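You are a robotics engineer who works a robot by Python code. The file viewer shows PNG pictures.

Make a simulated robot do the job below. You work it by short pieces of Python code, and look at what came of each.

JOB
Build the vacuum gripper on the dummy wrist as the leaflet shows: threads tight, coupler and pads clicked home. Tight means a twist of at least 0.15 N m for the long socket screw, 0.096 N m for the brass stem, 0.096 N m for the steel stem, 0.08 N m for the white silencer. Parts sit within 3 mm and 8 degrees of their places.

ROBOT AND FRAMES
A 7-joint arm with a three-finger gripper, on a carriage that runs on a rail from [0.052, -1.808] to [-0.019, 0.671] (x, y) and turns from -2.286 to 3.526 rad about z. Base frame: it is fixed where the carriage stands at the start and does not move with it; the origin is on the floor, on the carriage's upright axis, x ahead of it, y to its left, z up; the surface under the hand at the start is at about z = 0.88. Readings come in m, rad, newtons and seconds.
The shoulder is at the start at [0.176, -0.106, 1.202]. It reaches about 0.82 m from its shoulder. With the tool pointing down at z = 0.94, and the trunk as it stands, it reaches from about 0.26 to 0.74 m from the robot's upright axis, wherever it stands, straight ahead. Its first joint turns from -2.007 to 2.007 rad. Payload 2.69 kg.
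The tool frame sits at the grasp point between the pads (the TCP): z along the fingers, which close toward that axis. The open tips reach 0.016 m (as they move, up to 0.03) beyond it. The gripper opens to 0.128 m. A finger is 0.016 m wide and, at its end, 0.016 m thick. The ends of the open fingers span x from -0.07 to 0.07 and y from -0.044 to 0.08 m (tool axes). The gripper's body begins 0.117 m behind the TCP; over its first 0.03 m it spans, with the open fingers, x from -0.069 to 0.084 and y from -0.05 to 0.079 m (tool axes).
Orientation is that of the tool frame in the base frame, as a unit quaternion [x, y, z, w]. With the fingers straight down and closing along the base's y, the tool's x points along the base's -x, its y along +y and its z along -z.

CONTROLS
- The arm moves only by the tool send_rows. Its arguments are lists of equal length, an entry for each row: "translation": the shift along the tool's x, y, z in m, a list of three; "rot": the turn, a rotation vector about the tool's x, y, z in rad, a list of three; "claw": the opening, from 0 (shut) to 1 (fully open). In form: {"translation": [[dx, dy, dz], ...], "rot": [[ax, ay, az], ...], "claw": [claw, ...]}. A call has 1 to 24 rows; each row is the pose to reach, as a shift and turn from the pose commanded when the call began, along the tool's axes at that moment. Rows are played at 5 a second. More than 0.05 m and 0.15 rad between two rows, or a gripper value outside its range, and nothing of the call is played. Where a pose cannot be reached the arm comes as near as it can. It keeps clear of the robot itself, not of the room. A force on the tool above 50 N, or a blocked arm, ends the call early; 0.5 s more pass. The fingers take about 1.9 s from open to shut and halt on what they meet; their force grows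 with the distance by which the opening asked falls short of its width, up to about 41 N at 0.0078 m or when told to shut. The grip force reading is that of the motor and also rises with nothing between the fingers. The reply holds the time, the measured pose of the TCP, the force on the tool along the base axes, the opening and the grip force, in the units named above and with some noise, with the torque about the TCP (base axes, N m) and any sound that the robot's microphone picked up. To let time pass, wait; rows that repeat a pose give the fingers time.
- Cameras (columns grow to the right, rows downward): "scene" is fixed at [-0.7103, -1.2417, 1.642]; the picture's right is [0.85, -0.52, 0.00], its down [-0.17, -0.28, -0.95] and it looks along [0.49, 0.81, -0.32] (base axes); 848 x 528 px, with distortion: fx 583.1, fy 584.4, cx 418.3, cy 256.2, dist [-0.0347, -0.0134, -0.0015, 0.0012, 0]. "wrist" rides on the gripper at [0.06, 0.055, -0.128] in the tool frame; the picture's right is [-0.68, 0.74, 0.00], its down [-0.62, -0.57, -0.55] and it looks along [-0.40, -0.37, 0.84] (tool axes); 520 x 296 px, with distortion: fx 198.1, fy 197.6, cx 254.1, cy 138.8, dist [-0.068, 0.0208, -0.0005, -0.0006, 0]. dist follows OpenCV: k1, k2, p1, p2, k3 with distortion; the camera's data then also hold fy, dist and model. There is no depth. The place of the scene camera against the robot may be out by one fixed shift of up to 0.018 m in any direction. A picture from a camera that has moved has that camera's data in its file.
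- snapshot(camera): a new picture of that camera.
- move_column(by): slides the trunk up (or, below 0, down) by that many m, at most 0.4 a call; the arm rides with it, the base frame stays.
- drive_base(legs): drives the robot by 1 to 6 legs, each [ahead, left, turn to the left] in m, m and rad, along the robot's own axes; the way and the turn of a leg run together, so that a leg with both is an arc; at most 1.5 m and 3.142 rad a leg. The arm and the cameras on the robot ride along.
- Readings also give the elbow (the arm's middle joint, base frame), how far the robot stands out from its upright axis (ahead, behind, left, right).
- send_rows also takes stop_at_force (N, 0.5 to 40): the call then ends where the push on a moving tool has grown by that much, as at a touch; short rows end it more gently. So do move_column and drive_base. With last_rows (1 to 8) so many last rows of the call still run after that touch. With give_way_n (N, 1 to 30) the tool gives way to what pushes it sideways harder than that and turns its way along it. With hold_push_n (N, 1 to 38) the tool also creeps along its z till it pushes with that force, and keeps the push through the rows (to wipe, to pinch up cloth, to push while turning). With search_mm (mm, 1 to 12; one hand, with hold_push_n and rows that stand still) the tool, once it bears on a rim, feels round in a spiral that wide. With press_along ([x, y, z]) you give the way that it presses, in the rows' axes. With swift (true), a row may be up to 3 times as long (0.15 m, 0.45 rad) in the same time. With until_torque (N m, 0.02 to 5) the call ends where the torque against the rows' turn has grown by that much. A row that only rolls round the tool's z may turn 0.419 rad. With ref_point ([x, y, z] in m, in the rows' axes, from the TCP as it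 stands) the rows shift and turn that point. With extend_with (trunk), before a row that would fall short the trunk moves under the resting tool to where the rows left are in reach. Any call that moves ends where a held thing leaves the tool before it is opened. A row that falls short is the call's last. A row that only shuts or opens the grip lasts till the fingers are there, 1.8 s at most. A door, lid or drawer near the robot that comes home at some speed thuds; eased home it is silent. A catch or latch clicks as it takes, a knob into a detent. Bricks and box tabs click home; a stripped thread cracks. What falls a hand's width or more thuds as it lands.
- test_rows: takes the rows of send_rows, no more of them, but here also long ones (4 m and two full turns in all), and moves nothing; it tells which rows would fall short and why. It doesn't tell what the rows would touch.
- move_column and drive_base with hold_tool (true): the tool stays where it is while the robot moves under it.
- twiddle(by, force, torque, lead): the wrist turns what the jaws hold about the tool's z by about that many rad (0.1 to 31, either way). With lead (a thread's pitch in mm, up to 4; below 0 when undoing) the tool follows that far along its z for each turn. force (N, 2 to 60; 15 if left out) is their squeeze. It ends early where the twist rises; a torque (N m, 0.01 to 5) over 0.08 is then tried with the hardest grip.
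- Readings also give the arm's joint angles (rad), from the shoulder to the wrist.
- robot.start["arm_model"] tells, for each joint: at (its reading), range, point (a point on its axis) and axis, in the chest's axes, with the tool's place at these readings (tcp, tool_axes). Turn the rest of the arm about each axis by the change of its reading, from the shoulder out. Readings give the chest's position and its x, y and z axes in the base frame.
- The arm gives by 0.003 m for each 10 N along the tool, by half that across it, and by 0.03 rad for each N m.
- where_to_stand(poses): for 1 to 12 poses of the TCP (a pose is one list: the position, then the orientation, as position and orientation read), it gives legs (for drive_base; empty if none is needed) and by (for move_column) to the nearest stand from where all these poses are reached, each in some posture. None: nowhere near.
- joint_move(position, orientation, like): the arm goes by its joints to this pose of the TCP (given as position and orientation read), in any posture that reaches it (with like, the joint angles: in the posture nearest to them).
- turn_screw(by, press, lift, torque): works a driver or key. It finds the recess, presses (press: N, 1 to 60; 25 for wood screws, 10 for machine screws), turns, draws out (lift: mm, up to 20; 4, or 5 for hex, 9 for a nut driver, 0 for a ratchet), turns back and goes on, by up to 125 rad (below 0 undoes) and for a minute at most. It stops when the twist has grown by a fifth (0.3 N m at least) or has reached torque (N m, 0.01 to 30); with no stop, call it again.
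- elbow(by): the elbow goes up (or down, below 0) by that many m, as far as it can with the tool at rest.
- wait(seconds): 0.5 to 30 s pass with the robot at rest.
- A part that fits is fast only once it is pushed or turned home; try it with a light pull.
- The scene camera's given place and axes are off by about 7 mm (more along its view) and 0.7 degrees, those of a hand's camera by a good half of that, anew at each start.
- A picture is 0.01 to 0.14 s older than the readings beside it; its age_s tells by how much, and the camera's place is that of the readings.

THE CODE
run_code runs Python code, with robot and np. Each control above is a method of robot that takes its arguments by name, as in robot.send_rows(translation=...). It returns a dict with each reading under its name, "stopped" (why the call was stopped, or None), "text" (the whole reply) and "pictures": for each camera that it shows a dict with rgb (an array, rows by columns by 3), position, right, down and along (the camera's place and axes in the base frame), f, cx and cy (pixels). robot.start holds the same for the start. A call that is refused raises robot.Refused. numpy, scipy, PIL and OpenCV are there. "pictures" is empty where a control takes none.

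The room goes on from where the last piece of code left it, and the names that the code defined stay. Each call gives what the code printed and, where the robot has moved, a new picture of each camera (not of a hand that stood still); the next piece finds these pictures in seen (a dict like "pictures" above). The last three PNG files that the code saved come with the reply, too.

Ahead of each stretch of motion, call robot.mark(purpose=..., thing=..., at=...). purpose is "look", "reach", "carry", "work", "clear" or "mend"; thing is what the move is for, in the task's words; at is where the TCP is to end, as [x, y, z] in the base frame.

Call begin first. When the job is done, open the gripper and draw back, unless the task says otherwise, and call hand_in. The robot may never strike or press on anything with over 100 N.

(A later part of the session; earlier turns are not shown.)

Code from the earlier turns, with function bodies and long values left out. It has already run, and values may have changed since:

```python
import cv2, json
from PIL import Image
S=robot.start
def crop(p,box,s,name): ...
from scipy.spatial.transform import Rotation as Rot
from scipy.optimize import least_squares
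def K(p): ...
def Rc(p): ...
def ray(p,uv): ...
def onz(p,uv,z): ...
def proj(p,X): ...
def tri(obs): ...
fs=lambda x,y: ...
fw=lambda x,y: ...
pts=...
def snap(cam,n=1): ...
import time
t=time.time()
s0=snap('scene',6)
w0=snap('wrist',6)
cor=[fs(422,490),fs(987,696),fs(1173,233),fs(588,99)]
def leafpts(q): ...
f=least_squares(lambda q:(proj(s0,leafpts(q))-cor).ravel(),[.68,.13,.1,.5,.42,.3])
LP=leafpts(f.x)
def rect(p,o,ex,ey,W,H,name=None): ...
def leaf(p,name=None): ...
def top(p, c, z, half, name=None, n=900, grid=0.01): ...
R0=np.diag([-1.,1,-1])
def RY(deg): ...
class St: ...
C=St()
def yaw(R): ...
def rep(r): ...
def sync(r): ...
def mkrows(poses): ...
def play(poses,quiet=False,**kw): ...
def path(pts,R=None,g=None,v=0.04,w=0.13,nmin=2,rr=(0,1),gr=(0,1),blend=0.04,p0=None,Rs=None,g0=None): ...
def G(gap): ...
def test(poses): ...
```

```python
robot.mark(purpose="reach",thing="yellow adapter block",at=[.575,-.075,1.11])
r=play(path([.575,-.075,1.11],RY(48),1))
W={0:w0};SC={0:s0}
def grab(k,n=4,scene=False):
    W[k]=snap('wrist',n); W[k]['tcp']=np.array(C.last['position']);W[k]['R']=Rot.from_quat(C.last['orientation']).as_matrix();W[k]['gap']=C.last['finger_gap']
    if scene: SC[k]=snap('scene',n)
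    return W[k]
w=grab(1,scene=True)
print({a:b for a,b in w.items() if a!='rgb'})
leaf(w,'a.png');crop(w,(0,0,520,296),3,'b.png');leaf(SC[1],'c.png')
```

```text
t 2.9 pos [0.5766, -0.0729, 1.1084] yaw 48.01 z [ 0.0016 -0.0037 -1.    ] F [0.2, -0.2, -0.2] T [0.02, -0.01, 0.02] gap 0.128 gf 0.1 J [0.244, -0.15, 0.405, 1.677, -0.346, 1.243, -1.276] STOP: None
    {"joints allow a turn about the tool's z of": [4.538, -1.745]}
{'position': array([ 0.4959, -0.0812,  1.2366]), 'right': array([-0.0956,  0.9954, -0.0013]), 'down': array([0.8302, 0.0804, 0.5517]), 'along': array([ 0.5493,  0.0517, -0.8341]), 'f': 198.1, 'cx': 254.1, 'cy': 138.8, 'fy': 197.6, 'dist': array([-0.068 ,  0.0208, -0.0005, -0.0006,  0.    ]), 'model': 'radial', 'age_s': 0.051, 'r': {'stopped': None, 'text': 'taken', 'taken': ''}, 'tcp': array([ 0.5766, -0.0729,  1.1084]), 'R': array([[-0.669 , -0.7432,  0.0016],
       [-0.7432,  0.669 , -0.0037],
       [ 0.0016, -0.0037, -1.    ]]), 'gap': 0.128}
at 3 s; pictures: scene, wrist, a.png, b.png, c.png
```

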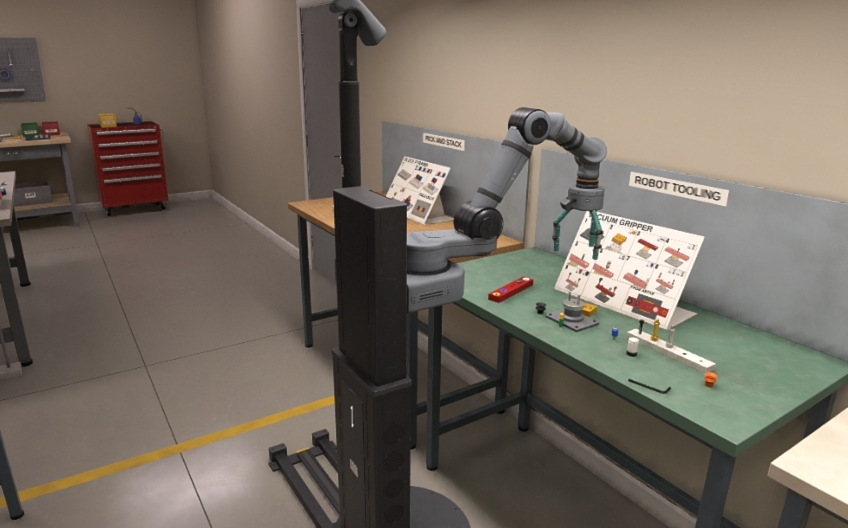

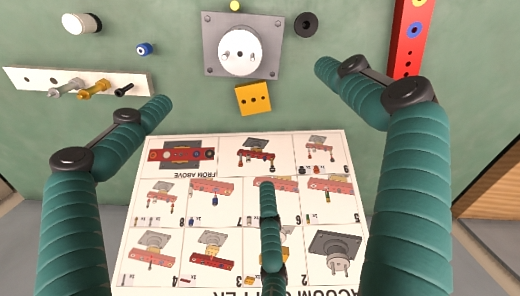

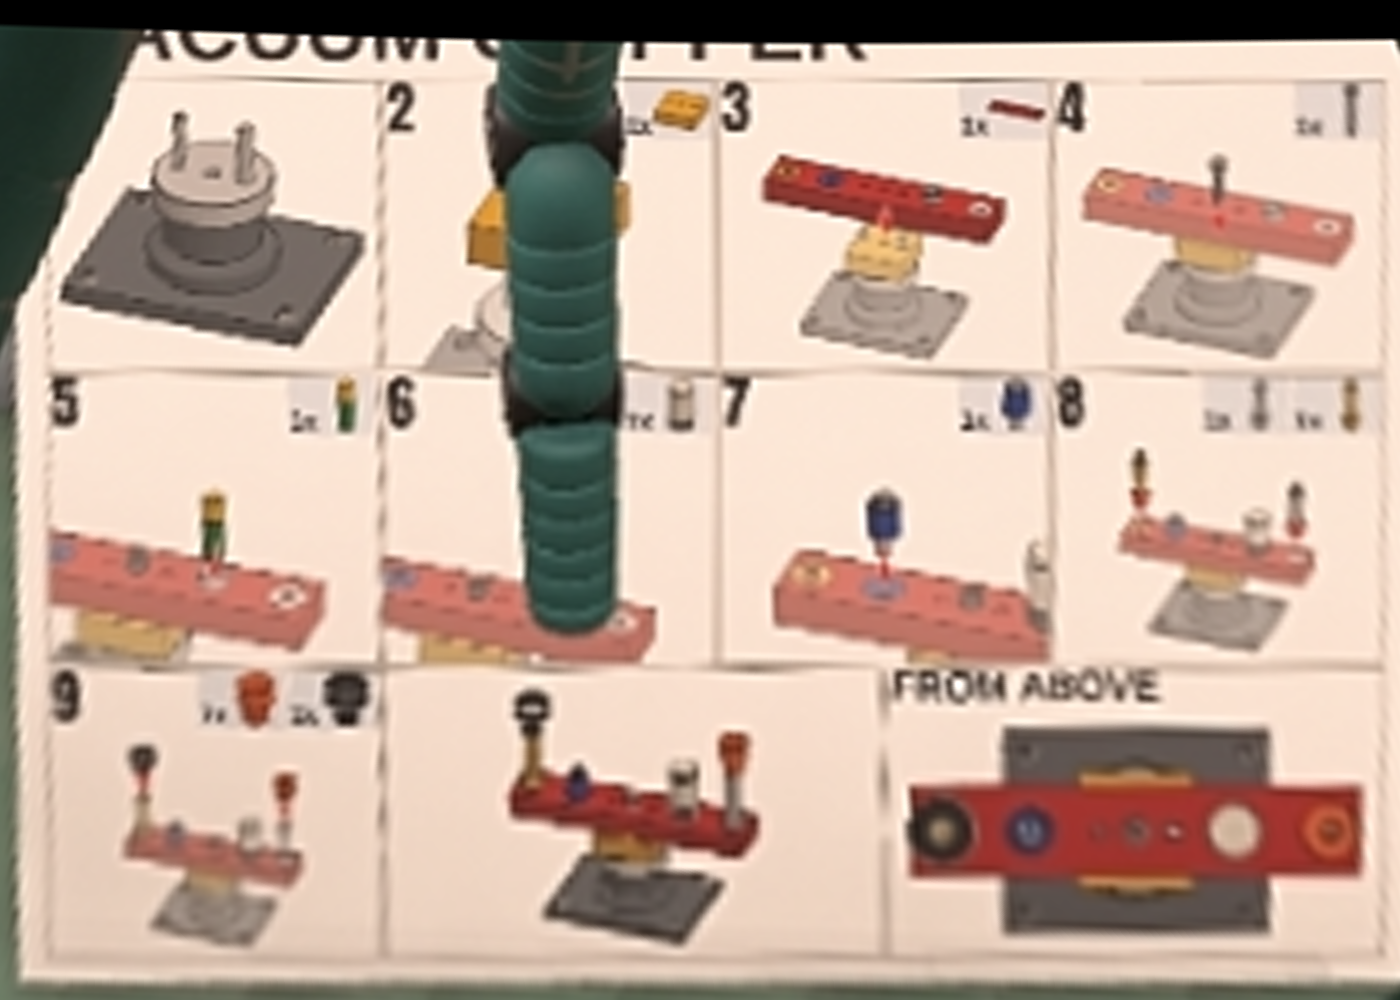

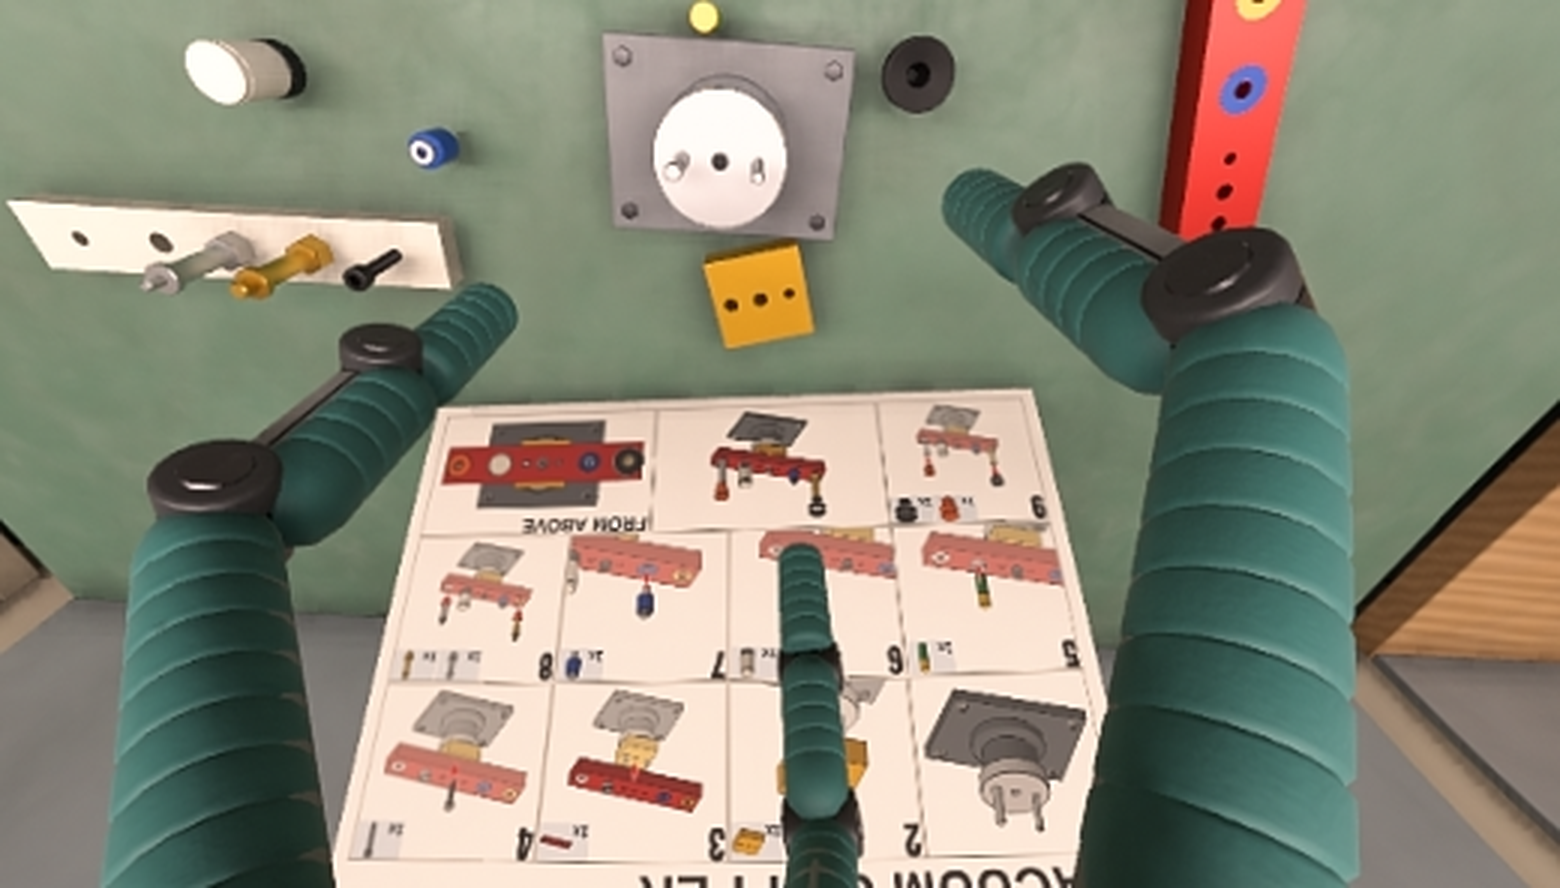

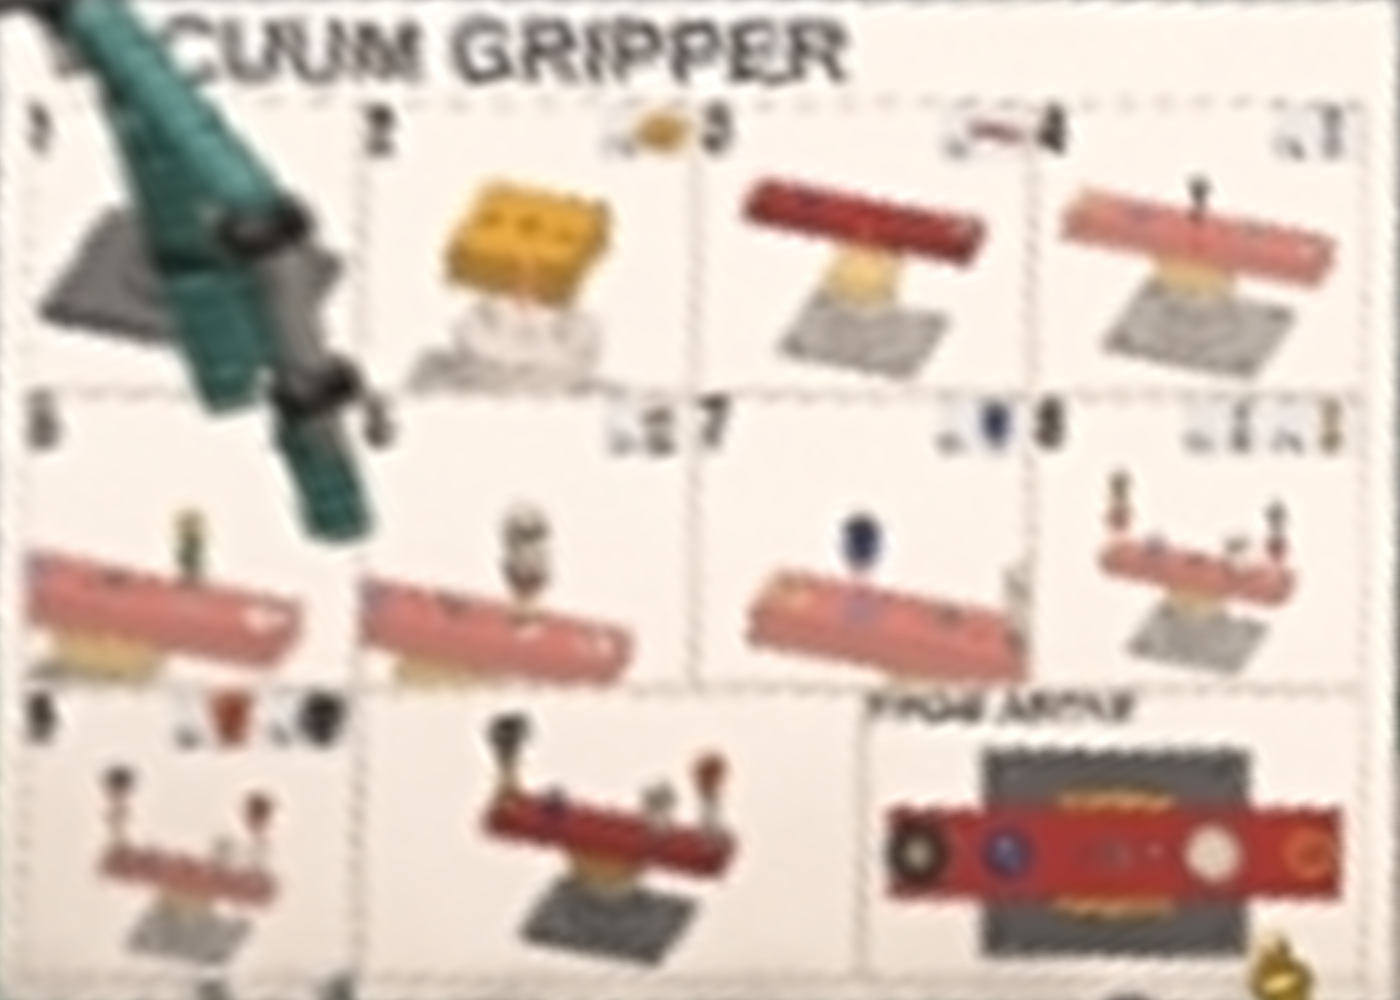

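```python
for i in range(4):
    q=robot.snapshot(camera='wrist')['pictures']['wrist'];print(q['position'],q['right'],q['along'])
def blob(p,uv,rad,mode='dark',it=4):
    im=p['rgb'].astype(float); u,v=uv
    yy,xx=np.mgrid[0:im.shape[0],0:im.shape[1]]
    for _ in range(it):
        d=np.hypot(xx-u,yy-v); ring=(d>rad)&(d<=rad+1.5); ins=d<=rad
        bg=np.median(im[ring],0)
        if mode=='dark': wv=(bg.sum()-im[ins].sum(1))
        elif mode=='bright': wv=-(bg.sum()-im[ins].sum(1))
        else: wv=np.linalg.norm(im[ins]-bg,axis=1)
        m=np.percentile(wv,95); wv=np.clip((wv-.2*m)/(.6*m),0,1)
        u=(wv*xx[ins]).sum()/wv.sum();v=(wv*yy[ins]).sum()/wv.sum()
    return (round(float(u),2),round(float(v),2))
OBS={}
def ob(name,k,uv,rad=None,mode='dark'):
    q=blob(W[k],uv,rad,mode) if rad else tuple(uv); OBS.setdefault(name,{})[k]=q; return q
for n,a,b,ra in [('fc',(1261,129),(720,161),5),('bNR',(1108,132),(622,55),5),('bFR',(1158,216),(630,210),4),('a1',(1318,167),(789,293),3.5),('a2',(1296,191),(760,299),4),('a3',(1273,214),(731,305),4)]:
    print(n,ob(n,0,fw(*a),ra-.5),ob(n,1,fw(*b),ra),tri([(W[k],v) for k,v in OBS[n].items()]))
for n,a,b,ra in [('r1',(840,492),(80,238),5),('r2',(881,463),(161,242),5)]:
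    print(n,ob(n,0,fw(*a),3.5),ob(n,1,fw(*b),ra),tri([(W[k],v) for k,v in OBS[n].items()]))
ob('bNL',1,fw(834,70),5);ob('bFL',1,fw(818,222),4)
for n,a,b in [('sil',(909,340),(215,72)),('screw',(1038,391),(355,278)),('brass',(994,443),(236,292)),('steel',(941,477),(146,288)),('cart',(1183,60),(704,17)),('leafBR',(1075,443),(438,407))]:
    print(n,tri([(W[0],fw(*a)),(W[1],fw(*b))]))
crop(W[1],(40,0,170,110),9,'a.png');crop(W[1],(190,0,330,120),9,'b.png')
crop(SC[1],(535,165,625,270),9,'c.png')
```

```text
[ 0.4959 -0.0812  1.2366] [-0.0956  0.9954 -0.0013] [ 0.5493  0.0517 -0.8341]
[ 0.4959 -0.0812  1.2366] [-0.0956  0.9954 -0.0013] [ 0.5493  0.0517 -0.8341]
[ 0.4959 -0.0812  1.2366] [-0.0956  0.9954 -0.0013] [ 0.5493  0.0517 -0.8341]
[ 0.4959 -0.0812  1.2366] [-0.0956  0.9954 -0.0013] [ 0.5493  0.0517 -0.8341]
fc (419.93, 42.76) (239.49, 53.53) (array([ 0.5476, -0.0958,  0.9397]), [0.0022, 0.0022])
bNR (369.04, 43.68) (207.45, 18.96) (array([ 0.5109, -0.1507,  0.8867]), [0.0022, 0.0022])
bFR (385.63, 71.67) (209.51, 70.02) (array([ 0.5883, -0.1485,  0.8885]), [0.0024, 0.0024])
a1 (438.87, 55.76) (262.57, 97.34) (array([ 0.6257, -0.0524,  0.8986]), [0.0023, 0.0023])
a2 (431.28, 63.45) (253.01, 99.44) (array([ 0.6315, -0.0692,  0.8983]), [0.0022, 0.0022])
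a3 (423.87, 70.8) (243.29, 101.31) (array([ 0.6367, -0.0865,  0.8985]), [0.0022, 0.0022])
r1 (279.76, 163.49) (26.26, 79.03) (array([ 0.6301, -0.4805,  0.8945]), [0.0019, 0.0019])
r2 (293.33, 153.99) (53.19, 80.49) (array([ 0.6282, -0.432 ,  0.8949]), [0.0018, 0.0018])
sil (array([ 0.5298, -0.3392,  0.9211]), [0.0023, 0.0023])
screw (array([ 0.6229, -0.2881,  0.9372]), [0.0019, 0.0019])
brass (array([ 0.6247, -0.3359,  0.96  ]), [0.003, 0.003])
steel (array([ 0.6274, -0.3848,  0.9577]), [0.0032, 0.0032])
cart (array([ 0.4897, -0.1077,  0.9171]), [0.0021, 0.0021])
leafBR (array([ 0.7375, -0.2891,  0.887 ]), [0.0019, 0.0019])
at 3 s; pictures: a.png, b.png, c.png
```

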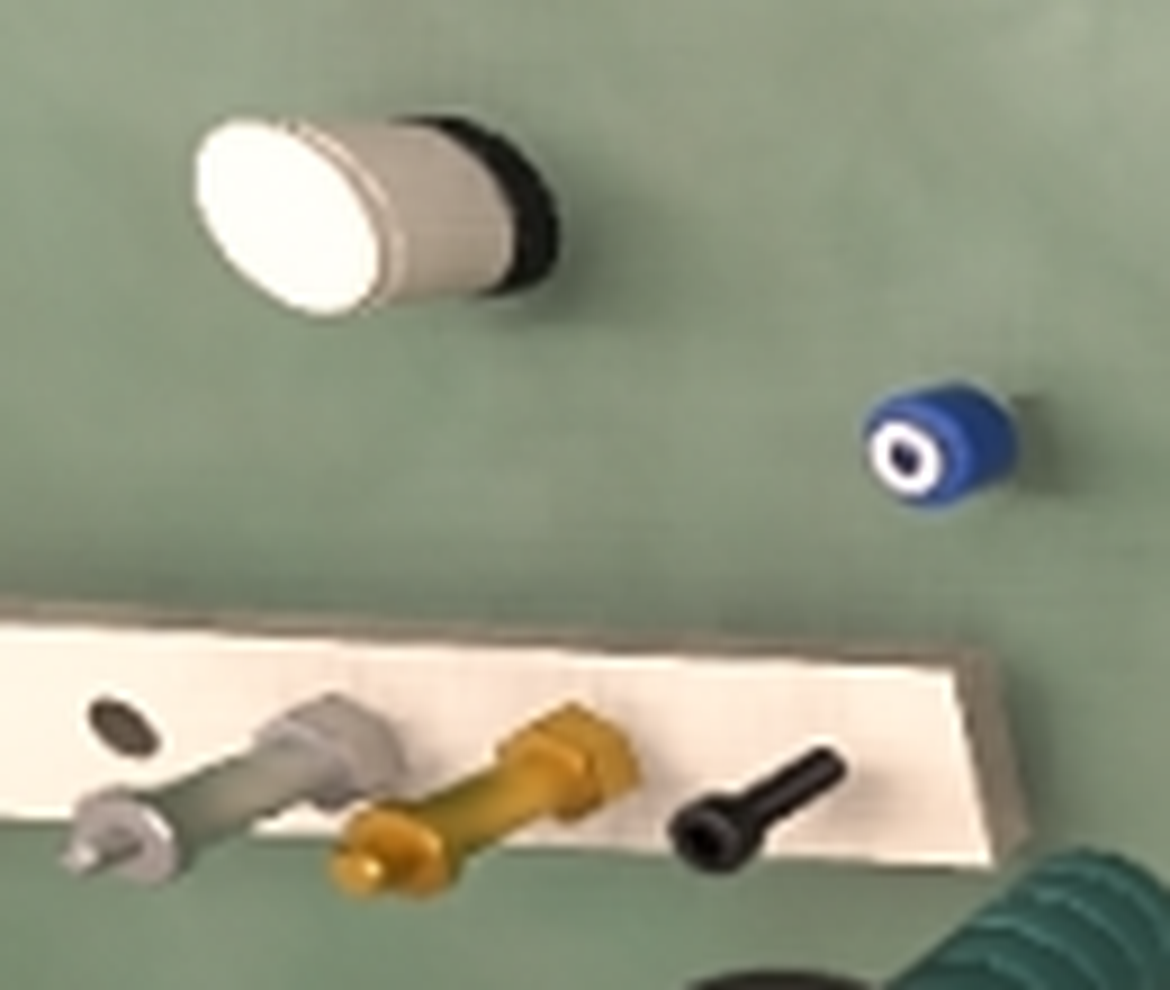

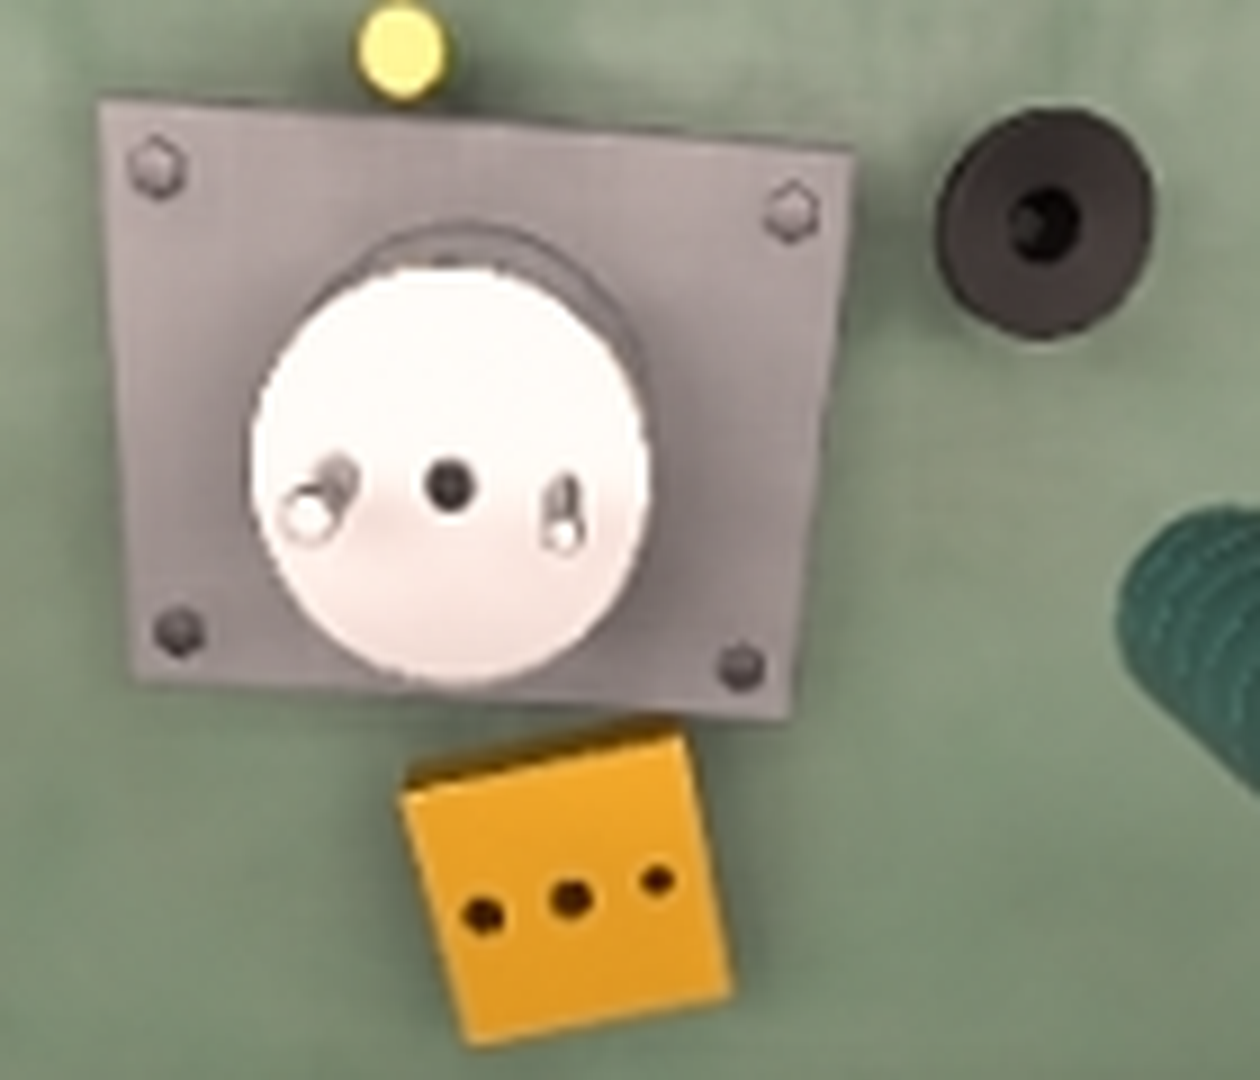

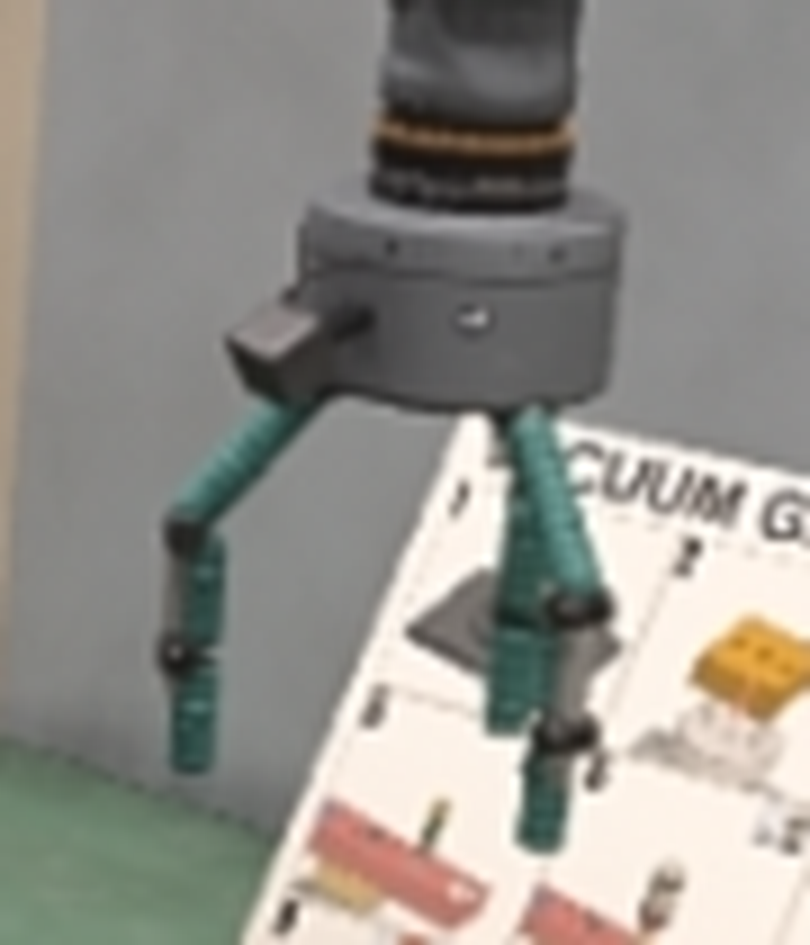

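```python
robot.mark(purpose="reach",thing="yellow adapter block",at=[.612,-.072,1.005])
r=play(path([.612,-.072,1.005],RY(48),G(.08),v=.03))
w=grab(2,scene=True)
print({a:b for a,b in w.items() if a!='rgb'})
for k in(1,2): print(W[k]['R'].T@(W[k]['position']-W[k]['tcp']),Rc(W[k])@W[k]['R'])
crop(w,(0,0,520,296),3,'a.png');crop(w,(170,0,350,140),7,'b.png');crop(SC[2],(545,200,635,330),8,'c.png')
```

```text
t 4.5 pos [0.6119, -0.0698, 1.0035] yaw 48.16 z [-0.0018 -0.0008 -1.    ] F [-0.4, 0.6, 0.1] T [0.0, 0.04, 0.0] gap 0.0796 gf 0.0 J [0.227, -0.138, 0.686, 1.658, -0.244, 0.93, -1.175] STOP: None
    {"joints allow a turn about the tool's z of": [4.538, -1.92]}
{'position': array([ 0.5308, -0.0783,  1.1309]), 'right': array([-0.0953,  0.9954,  0.0027]), 'down': array([0.8329, 0.0783, 0.5479]), 'along': array([ 0.5452,  0.0545, -0.8366]), 'f': 198.1, 'cx': 254.1, 'cy': 138.8, 'fy': 197.6, 'dist': array([-0.068 ,  0.0208, -0.0005, -0.0006,  0.    ]), 'model': 'radial', 'age_s': 0.036, 'r': {'stopped': None, 'text': 'taken', 'taken': ''}, 'tcp': array([ 0.6119, -0.0698,  1.0035]), 'R': array([[-0.6671, -0.745 , -0.0018],
       [-0.745 ,  0.6671, -0.0008],
       [ 0.0018,  0.0008, -1.    ]]), 'gap': 0.0796}
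[ 0.0604  0.054  -0.1283] [[-0.6759  0.737  -0.0025]
 [-0.6143 -0.5652 -0.5506]
 [-0.4072 -0.3706  0.8347]]
[ 0.0607  0.0549 -0.1272] [[-0.678   0.7351 -0.0033]
 [-0.6129 -0.5678 -0.5495]
 [-0.4058 -0.3705  0.8355]]
at 4 s; pictures: scene, wrist, a.png, b.png, c.png
```

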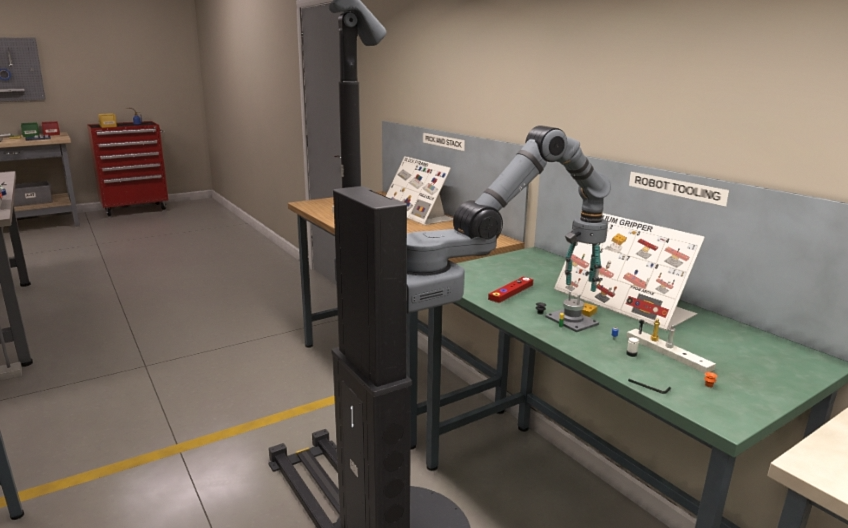

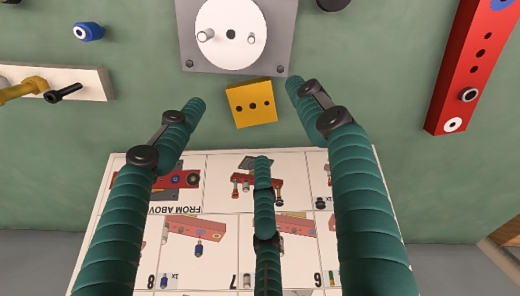

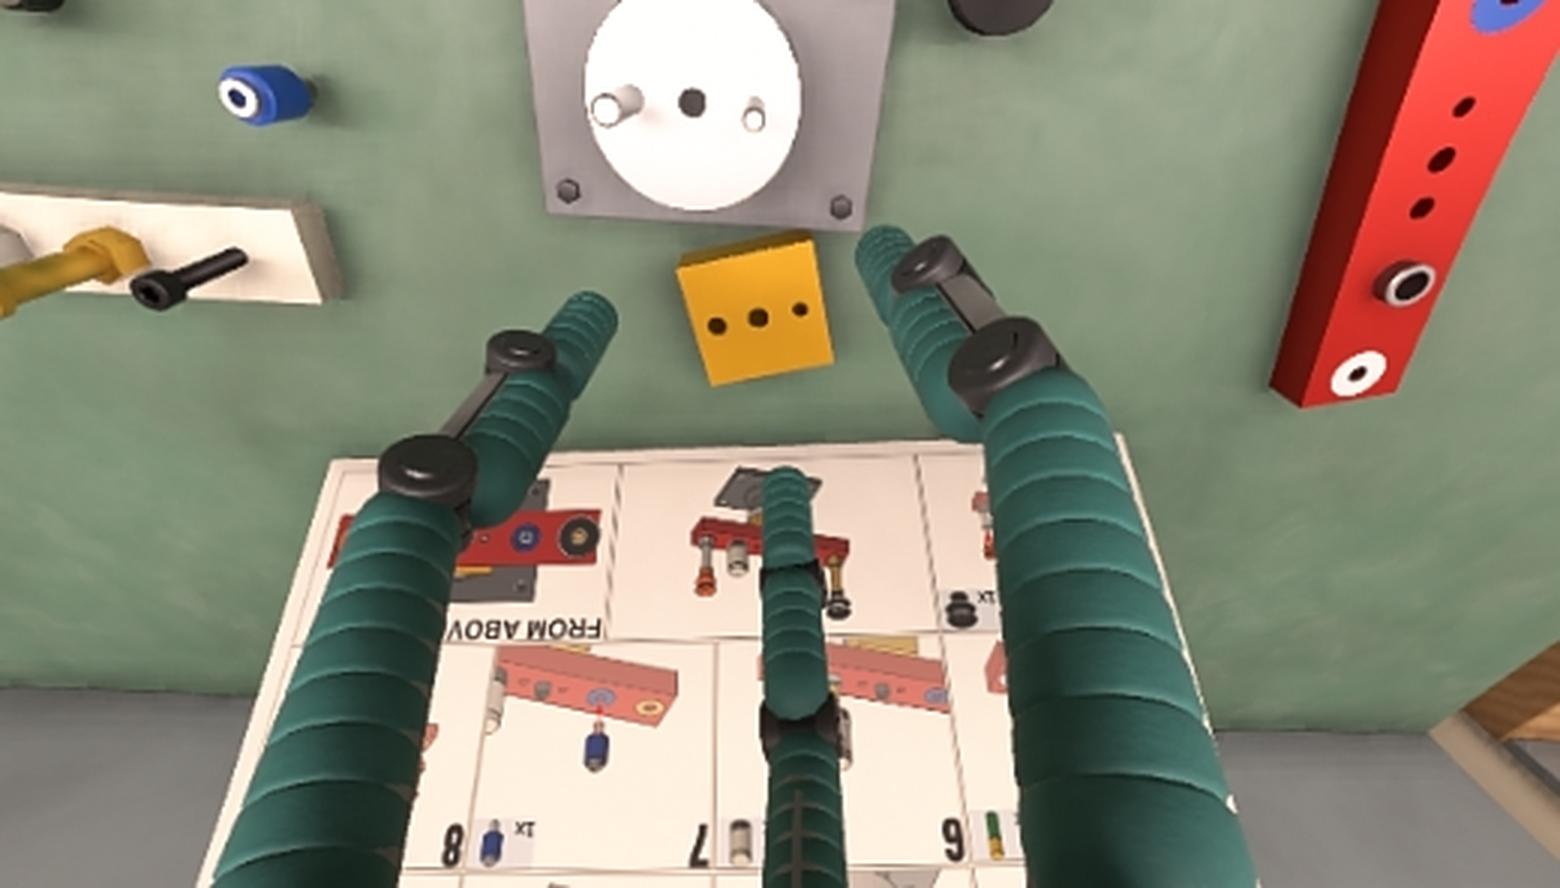

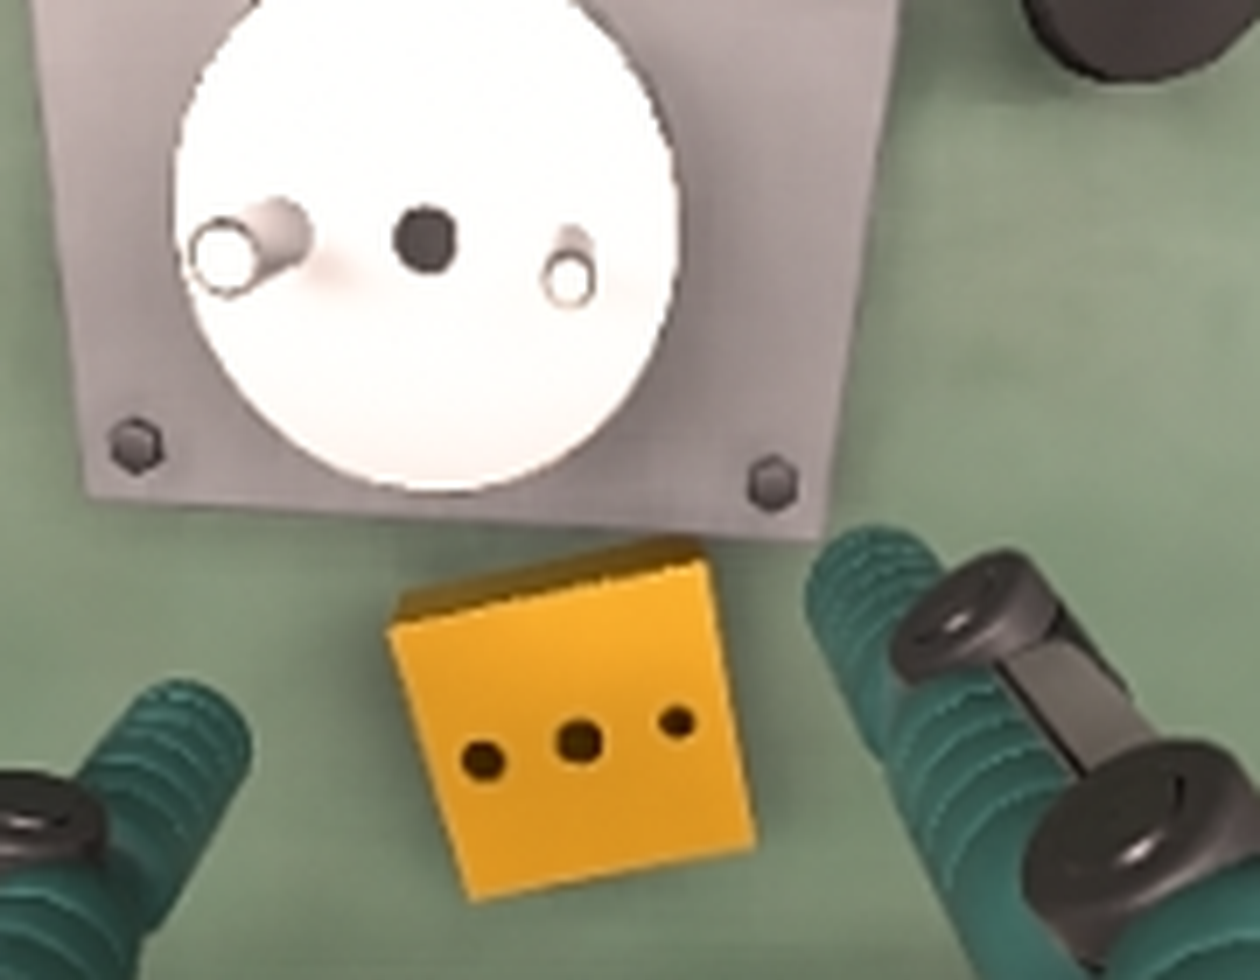

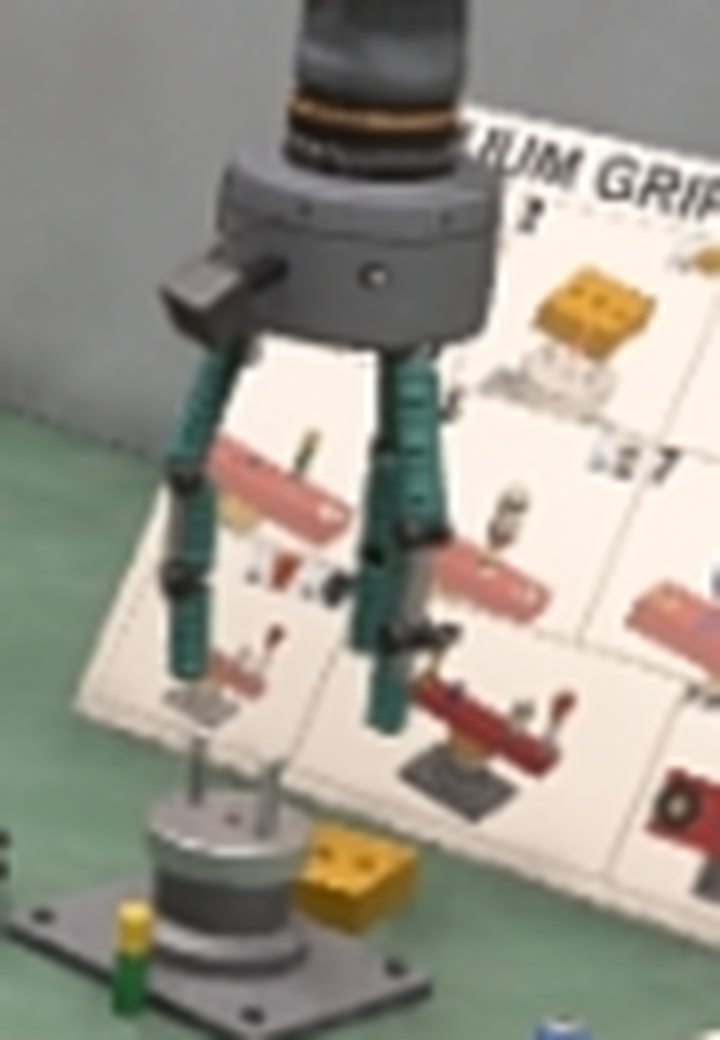

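```python
cN=np.array([.06,.055,-.128]);az=np.arctan2(.055,.06);sn=.5486;cs=np.sqrt(1-sn*sn)
MN=np.array([[-np.sin(az),np.cos(az),0],[-cs*np.cos(az),-cs*np.sin(az),-sn],[-sn*np.cos(az),-sn*np.sin(az),cs]])
def toolpose(p):
    R=Rc(p).T@MN; return np.array(p['position'])-R@cN,R
for k in W: t,R=toolpose(W[k]);print(k,t,yaw(R),R[:,2])
CAL=np.zeros(6)
def cam(p,cal=None,d=None):
    cal=CAL if cal is None else cal
    if not isinstance(p,dict): p=W[p]
    t,R=toolpose(p)
    if d is not None: t=t+d[:3];R=Rot.from_rotvec(d[3:]).as_matrix()@R
    M=Rot.from_rotvec(cal[3:6]).as_matrix()@MN@R.T
    q=dict(p);q.update(position=t+R@(cN+cal[:3]),right=M[0],down=M[1],along=M[2],t=t,Rt=R)
    if len(cal)>6: q.update(f=p['f']*(1+cal[6]),fy=p['fy']*(1+cal[6]),cx=p['cx']+cal[7],cy=p['cy']+cal[8])
    return q
def camT(p,cal=None):
    if not isinstance(p,dict): p=W[p]
    q=dict(p);q.update(position=cN,right=MN[0],down=MN[1],along=MN[2]);return cam(q,cal)
def fc(box,s): return lambda x,y:(box[0]+(x+.5)/s-.5,box[1]+(y+.5)/s-.5)
for n,a,ra in [('fc',(692,103),7),('bFR',(568,191),6),('bFL',(841,207),6),('a1',(800,309),4),('a2',(758,318),5),('a3',(717,326),5),('h1',(1464,107),6),('h2',(1442,159),7),('h3',(1422,208),6.5)]: print(n,ob(n,2,fw(*a),ra))
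ob('hW',2,fw(1358,373),4.3)
for n,a,ra in [('h1',(1230,159),4),('h2',(1224,191),4.5)]: print(n,ob(n,1,fw(*a),ra))
f2=fc((170,0),7);f1=fc((190,0),9);f1b=fc((40,0),9)
ob('dR',2,f2(224,257));ob('dL',2,f2(569,280));ob('dR',1,f1(309,514));ob('dL',1,f1(564,533))
ob('blue',1,f1b(905,457));ob('blue',2,fw(237,97));ob('cart',1,f1(402,50));ob('cart',0,fw(1183,60))
ob('sil',1,f1b(288,217));ob('sil',0,fw(909,341))
for n,a,b in [('ac1',(399,796),(387,631)),('ac2',(684,734),(709,560)),('ac3',(733,994),(757,847)),('ac4',(468,1046),(470,901)),('pFR',(133,680),(87,495)),('pFL',(788,718),(822,541))]: ob(n,1,f1(*a));ob(n,2,f2(*b))
ob('ac3',0,fw(1353.5,177))
ob('rk1',1,f1b(950,672));ob('rk2',1,f1b(995,866));ob('rk1',2,fw(291,209));ob('rk2',2,fw(325,304));ob('rk1',0,fw(1038,327));ob('rk2',0,fw(1062,358))
ob('rk3',0,fw(831,519));ob('rk4',0,fw(804,496));ob('rk3',1,fw(52,268));ob('rk4',1,fw(8,201))
ob('lBR',0,fw(1074,443));ob('lBR',1,fw(438,407));ob('lBR',2,fw(331,460));ob('lBL',1,fw(1032,389));ob('lBL',2,fw(1123,434))
def bundle(names=None,intr=False,extra=None,nx=0,x0=None,show=True):
    names=[n for n in (names or OBS) if len(OBS[n])>1]
    X0=np.array([tri([(cam(k),v) for k,v in OBS[n].items()])[0] for n in names]);nc=9 if intr else 6
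    ks=sorted({k for n in names for k in OBS[n]})
    idx={k:[i for i,n in enumerate(names) if k in OBS[n]] for k in ks};uv={k:np.array([OBS[names[i]][k] for i in idx[k]]) for k in ks}
    sig=np.array([.003]*3+[.006]*3+[.004,1.,1.])[:nc]
    def res(x):
        X=x[nc+nx:].reshape(-1,3);o=[x[:nc]/sig]
        for k in ks:o.append((proj(cam(k,x[:nc]),X[idx[k]])-uv[k]).ravel()/.25)
        if extra:o.append(extra(x[:nc],x[nc:nc+nx],dict(zip(names,X))))
        return np.concatenate(o)
    f=least_squares(res,np.r_[np.zeros(nc),[] if x0 is None else x0,X0.ravel()],x_scale='jac',loss='soft_l1',f_scale=2)
    sd=np.sqrt(np.diag(np.linalg.inv(f.jac.T@f.jac)));X=dict(zip(names,f.x[nc+nx:].reshape(-1,3)))
    print('cal',f.x[:nc+nx],'\nsd',sd[:nc+nx],'rms',np.sqrt(np.mean(f.fun**2)))
    if show:
        for i,n in enumerate(names): print(n,X[n],sd[nc+nx+3*i:nc+nx+3*i+3],{k:np.round(proj(cam(k,f.x[:nc]),X[n])[0]-v,1).tolist() for k,v in OBS[n].items()})
    return f.x[:nc],X,f.x[nc:nc+nx]
c6,X,_=bundle();c9,X9,_=bundle(intr=True,show=False)
```

```text
0 [ 0.3723 -0.3426  1.1918] -0.01765911488111892 [ 0.0001  0.0001 -1.    ]
1 [ 0.5774 -0.0735  1.1089] 47.99596235098593 [ 0.0038 -0.0009 -1.    ]
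2 [ 0.6117 -0.0702  1.0028] 47.98084348015406 [-0.0011  0.0026 -1.    ]
fc (230.29, 33.8)
bFR (189.21, 63.6)
bFL (279.82, 69.04)
a1 (266.25, 102.71)
a2 (252.32, 105.52)
a3 (238.58, 108.26)
h1 (487.47, 35.27)
h2 (480.09, 52.87)
h3 (473.54, 68.92)
h1 (409.58, 52.45)
h2 (407.7, 63.54)
cal [-0.0057 -0.0033 -0.0002 -0.0063 -0.003  -0.0056] 
sd [0.0015 0.0019 0.003  0.0011 0.0021 0.0043] rms 0.42797147717925543
fc [ 0.5538 -0.0939  0.9383] [0.0013 0.0021 0.0033] {0: [0.0, 0.1], 1: [-0.1, -0.1], 2: [0.1, 0.0]}
bNR [ 0.5163 -0.1488  0.8846] [0.0013 0.002  0.0035] {0: [0.0, 0.0], 1: [0.0, -0.0]}
bFR [ 0.5946 -0.1468  0.8857] [0.0015 0.0023 0.0034] {0: [0.0, 0.2], 1: [0.1, -0.0], 2: [0.0, -0.1]}
a1 [ 0.6322 -0.0502  0.8969] [0.0019 0.0023 0.0036] {0: [-0.0, -0.0], 1: [0.0, -0.0], 2: [-0.0, 0.0]}
a2 [ 0.6378 -0.0672  0.8966] [0.0019 0.0024 0.0035] {0: [-0.0, -0.1], 1: [-0.1, -0.1], 2: [0.0, 0.1]}
a3 [ 0.6432 -0.0845  0.8962] [0.0019 0.0024 0.0035] {0: [-0.0, -0.0], 1: [-0.0, -0.1], 2: [0.0, 0.1]}
r1 [ 0.6353 -0.4816  0.8896] [0.0023 0.0036 0.0036] {0: [0.0, 0.1], 1: [0.0, -0.1]}
r2 [ 0.6337 -0.433   0.8901] [0.0022 0.0034 0.0036] {0: [0.0, 0.0], 1: [0.0, -0.0]}
bFL [ 0.5914 -0.038   0.8869] [0.0028 0.0027 0.011 ] {1: [-0.0, -0.0], 2: [0.0, 0.0]}
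h1 [0.5292 0.1815 0.8998] [0.0018 0.0024 0.0033] {2: [-0.0, -0.0], 1: [0.0, 0.0]}
h2 [0.5464 0.1879 0.899 ] [0.0018 0.0026 0.0033] {2: [0.0, 0.0], 1: [-0.0, -0.0]}
dR [ 0.5545 -0.1124  0.9683] [0.0012 0.0022 0.0043] {2: [0.1, -0.1], 1: [-0.2, 0.2]}
dL [ 0.5539 -0.0758  0.9673] [0.0013 0.0021 0.0052] {2: [0.1, -0.0], 1: [-0.1, 0.0]}
blue [ 0.5655 -0.2487  0.9125] [0.0014 0.0025 0.0034] {1: [0.0, -0.1], 2: [-0.0, 0.0]}
cart [ 0.4951 -0.1057  0.9161] [0.0012 0.0018 0.0034] {1: [-0.0, 0.0], 0: [-0.0, -0.0]}
sil [ 0.5353 -0.3396  0.9172] [0.0017 0.0027 0.0034] {1: [-0.0, 0.0], 0: [-0.0, -0.0]}
ac1 [ 0.6205 -0.1027  0.8944] [0.0046 0.0027 0.0132] {1: [0.0, 0.1], 2: [-0.0, -0.1]}
ac2 [ 0.6016 -0.0486  0.8993] [0.0048 0.003  0.0165] {1: [0.0, 0.1], 2: [-0.0, -0.1]}
ac3 [ 0.6565 -0.0316  0.8958] [0.0021 0.0024 0.0036] {1: [-0.1, 0.2], 2: [-0.0, -0.0], 0: [-0.0, -0.2]}
ac4 [ 0.6742 -0.0857  0.8941] [0.0049 0.0026 0.0091] {1: [0.1, 0.0], 2: [-0.1, -0.0]}
pFR [ 0.6031 -0.1556  0.8878] [0.0018 0.0028 0.0059] {1: [0.1, -0.4], 2: [-0.0, 0.2]}
pFL [ 0.6006 -0.0273  0.8846] [0.0029 0.003  0.0103] {1: [-0.0, -0.1], 2: [0.0, 0.0]}
rk1 [ 0.6087 -0.2588  0.8912] [0.0016 0.0027 0.0033] {1: [0.1, -0.3], 2: [-0.1, 0.4], 0: [-0.1, -0.3]}
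rk2 [ 0.6496 -0.2577  0.8898] [0.0017 0.0029 0.0033] {1: [0.2, 0.0], 2: [-0.1, -0.0], 0: [-0.0, 0.1]}
rk3 [ 0.6569 -0.5104  0.8888] [0.0024 0.0038 0.0036] {0: [0.0, 0.0], 1: [0.0, -0.0]}
rk4 [ 0.6167 -0.5106  0.8893] [0.0024 0.0036 0.0036] {0: [0.0, 0.2], 1: [0.0, -0.1]}
lBR [ 0.7467 -0.2903  0.8795] [0.0021 0.0033 0.0034] {0: [-0.0, -0.0], 1: [0.1, 0.1], 2: [-0.1, -0.0]}
lBL [0.6917 0.1299 0.8815] [0.0025 0.0037 0.0044] {1: [0.1, -0.2], 2: [-0.1, 0.1]}
cal [-0.0052 -0.0026 -0.0002 -0.0033 -0.0034 -0.0059  0.0019  0.1247  0.7854] 
sd [0.0021 0.0021 0.003  0.0039 0.0034 0.0044 0.0036 0.6201 0.8181] rms 0.41093700645073516
at 4 s; pictures: none, as the robot has not moved
```

```python
CAL=c6.copy()
def over(p,curves,box,s,name,col=(255,255,0),dots=None):
    im=np.array(Image.fromarray(p['rgb']).crop(box).resize(((box[2]-box[0])*s,(box[3]-box[1])*s),Image.BICUBIC))
    for c in curves:
        m=(proj(p,c)-box[:2]+.5)*s-.5
        cv2.polylines(im,[np.round(m*16).astype(np.int32)],False,col,1,cv2.LINE_AA,4)
    if dots is not None:
        for d in dots: cv2.circle(im,tuple(np.round((np.array(d)-box[:2]+.5)*s-.5).astype(int).tolist()),2,(255,0,255),-1)
    if name: Image.fromarray(im).save(name)
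    return im
def circ(c,r,n=48): a=np.linspace(0,2*np.pi,n);return np.array(c)+r*np.stack([np.cos(a),np.sin(a),0*a],1)
def sides(p,c,r,z0,z1,n=2):
    d=np.array(p['position'][:2])-c[:2];D=np.linalg.norm(d);a=np.arctan2(d[1],d[0]);b=np.arccos(min(1,r/D))
    return [np.array([[c[0]+r*np.cos(a+s*b),c[1]+r*np.sin(a+s*b),z] for z in np.linspace(z0,z1,n)]) for s in(1,-1)]
def cyl(p,c,r,z0,z1): c=np.array(c[:2]);return [circ([*c,z0],r),circ([*c,z1],r)]+sides(p,c,r,z0,z1)
FA=np.radians([90,-30,210])
for k,zt,nm in[(1,.016,'a.png'),(2,.028,'b.png')]:
    p=camT(k);rr=W[k]['gap']/2+.008
    over(p,sum([cyl(p,[rr*np.cos(a),rr*np.sin(a)],.008,zt-.03,zt) for a in FA],[]),(110,40,380,230),5,nm)
```

```text
at 4 s; pictures: a.png, b.png
```

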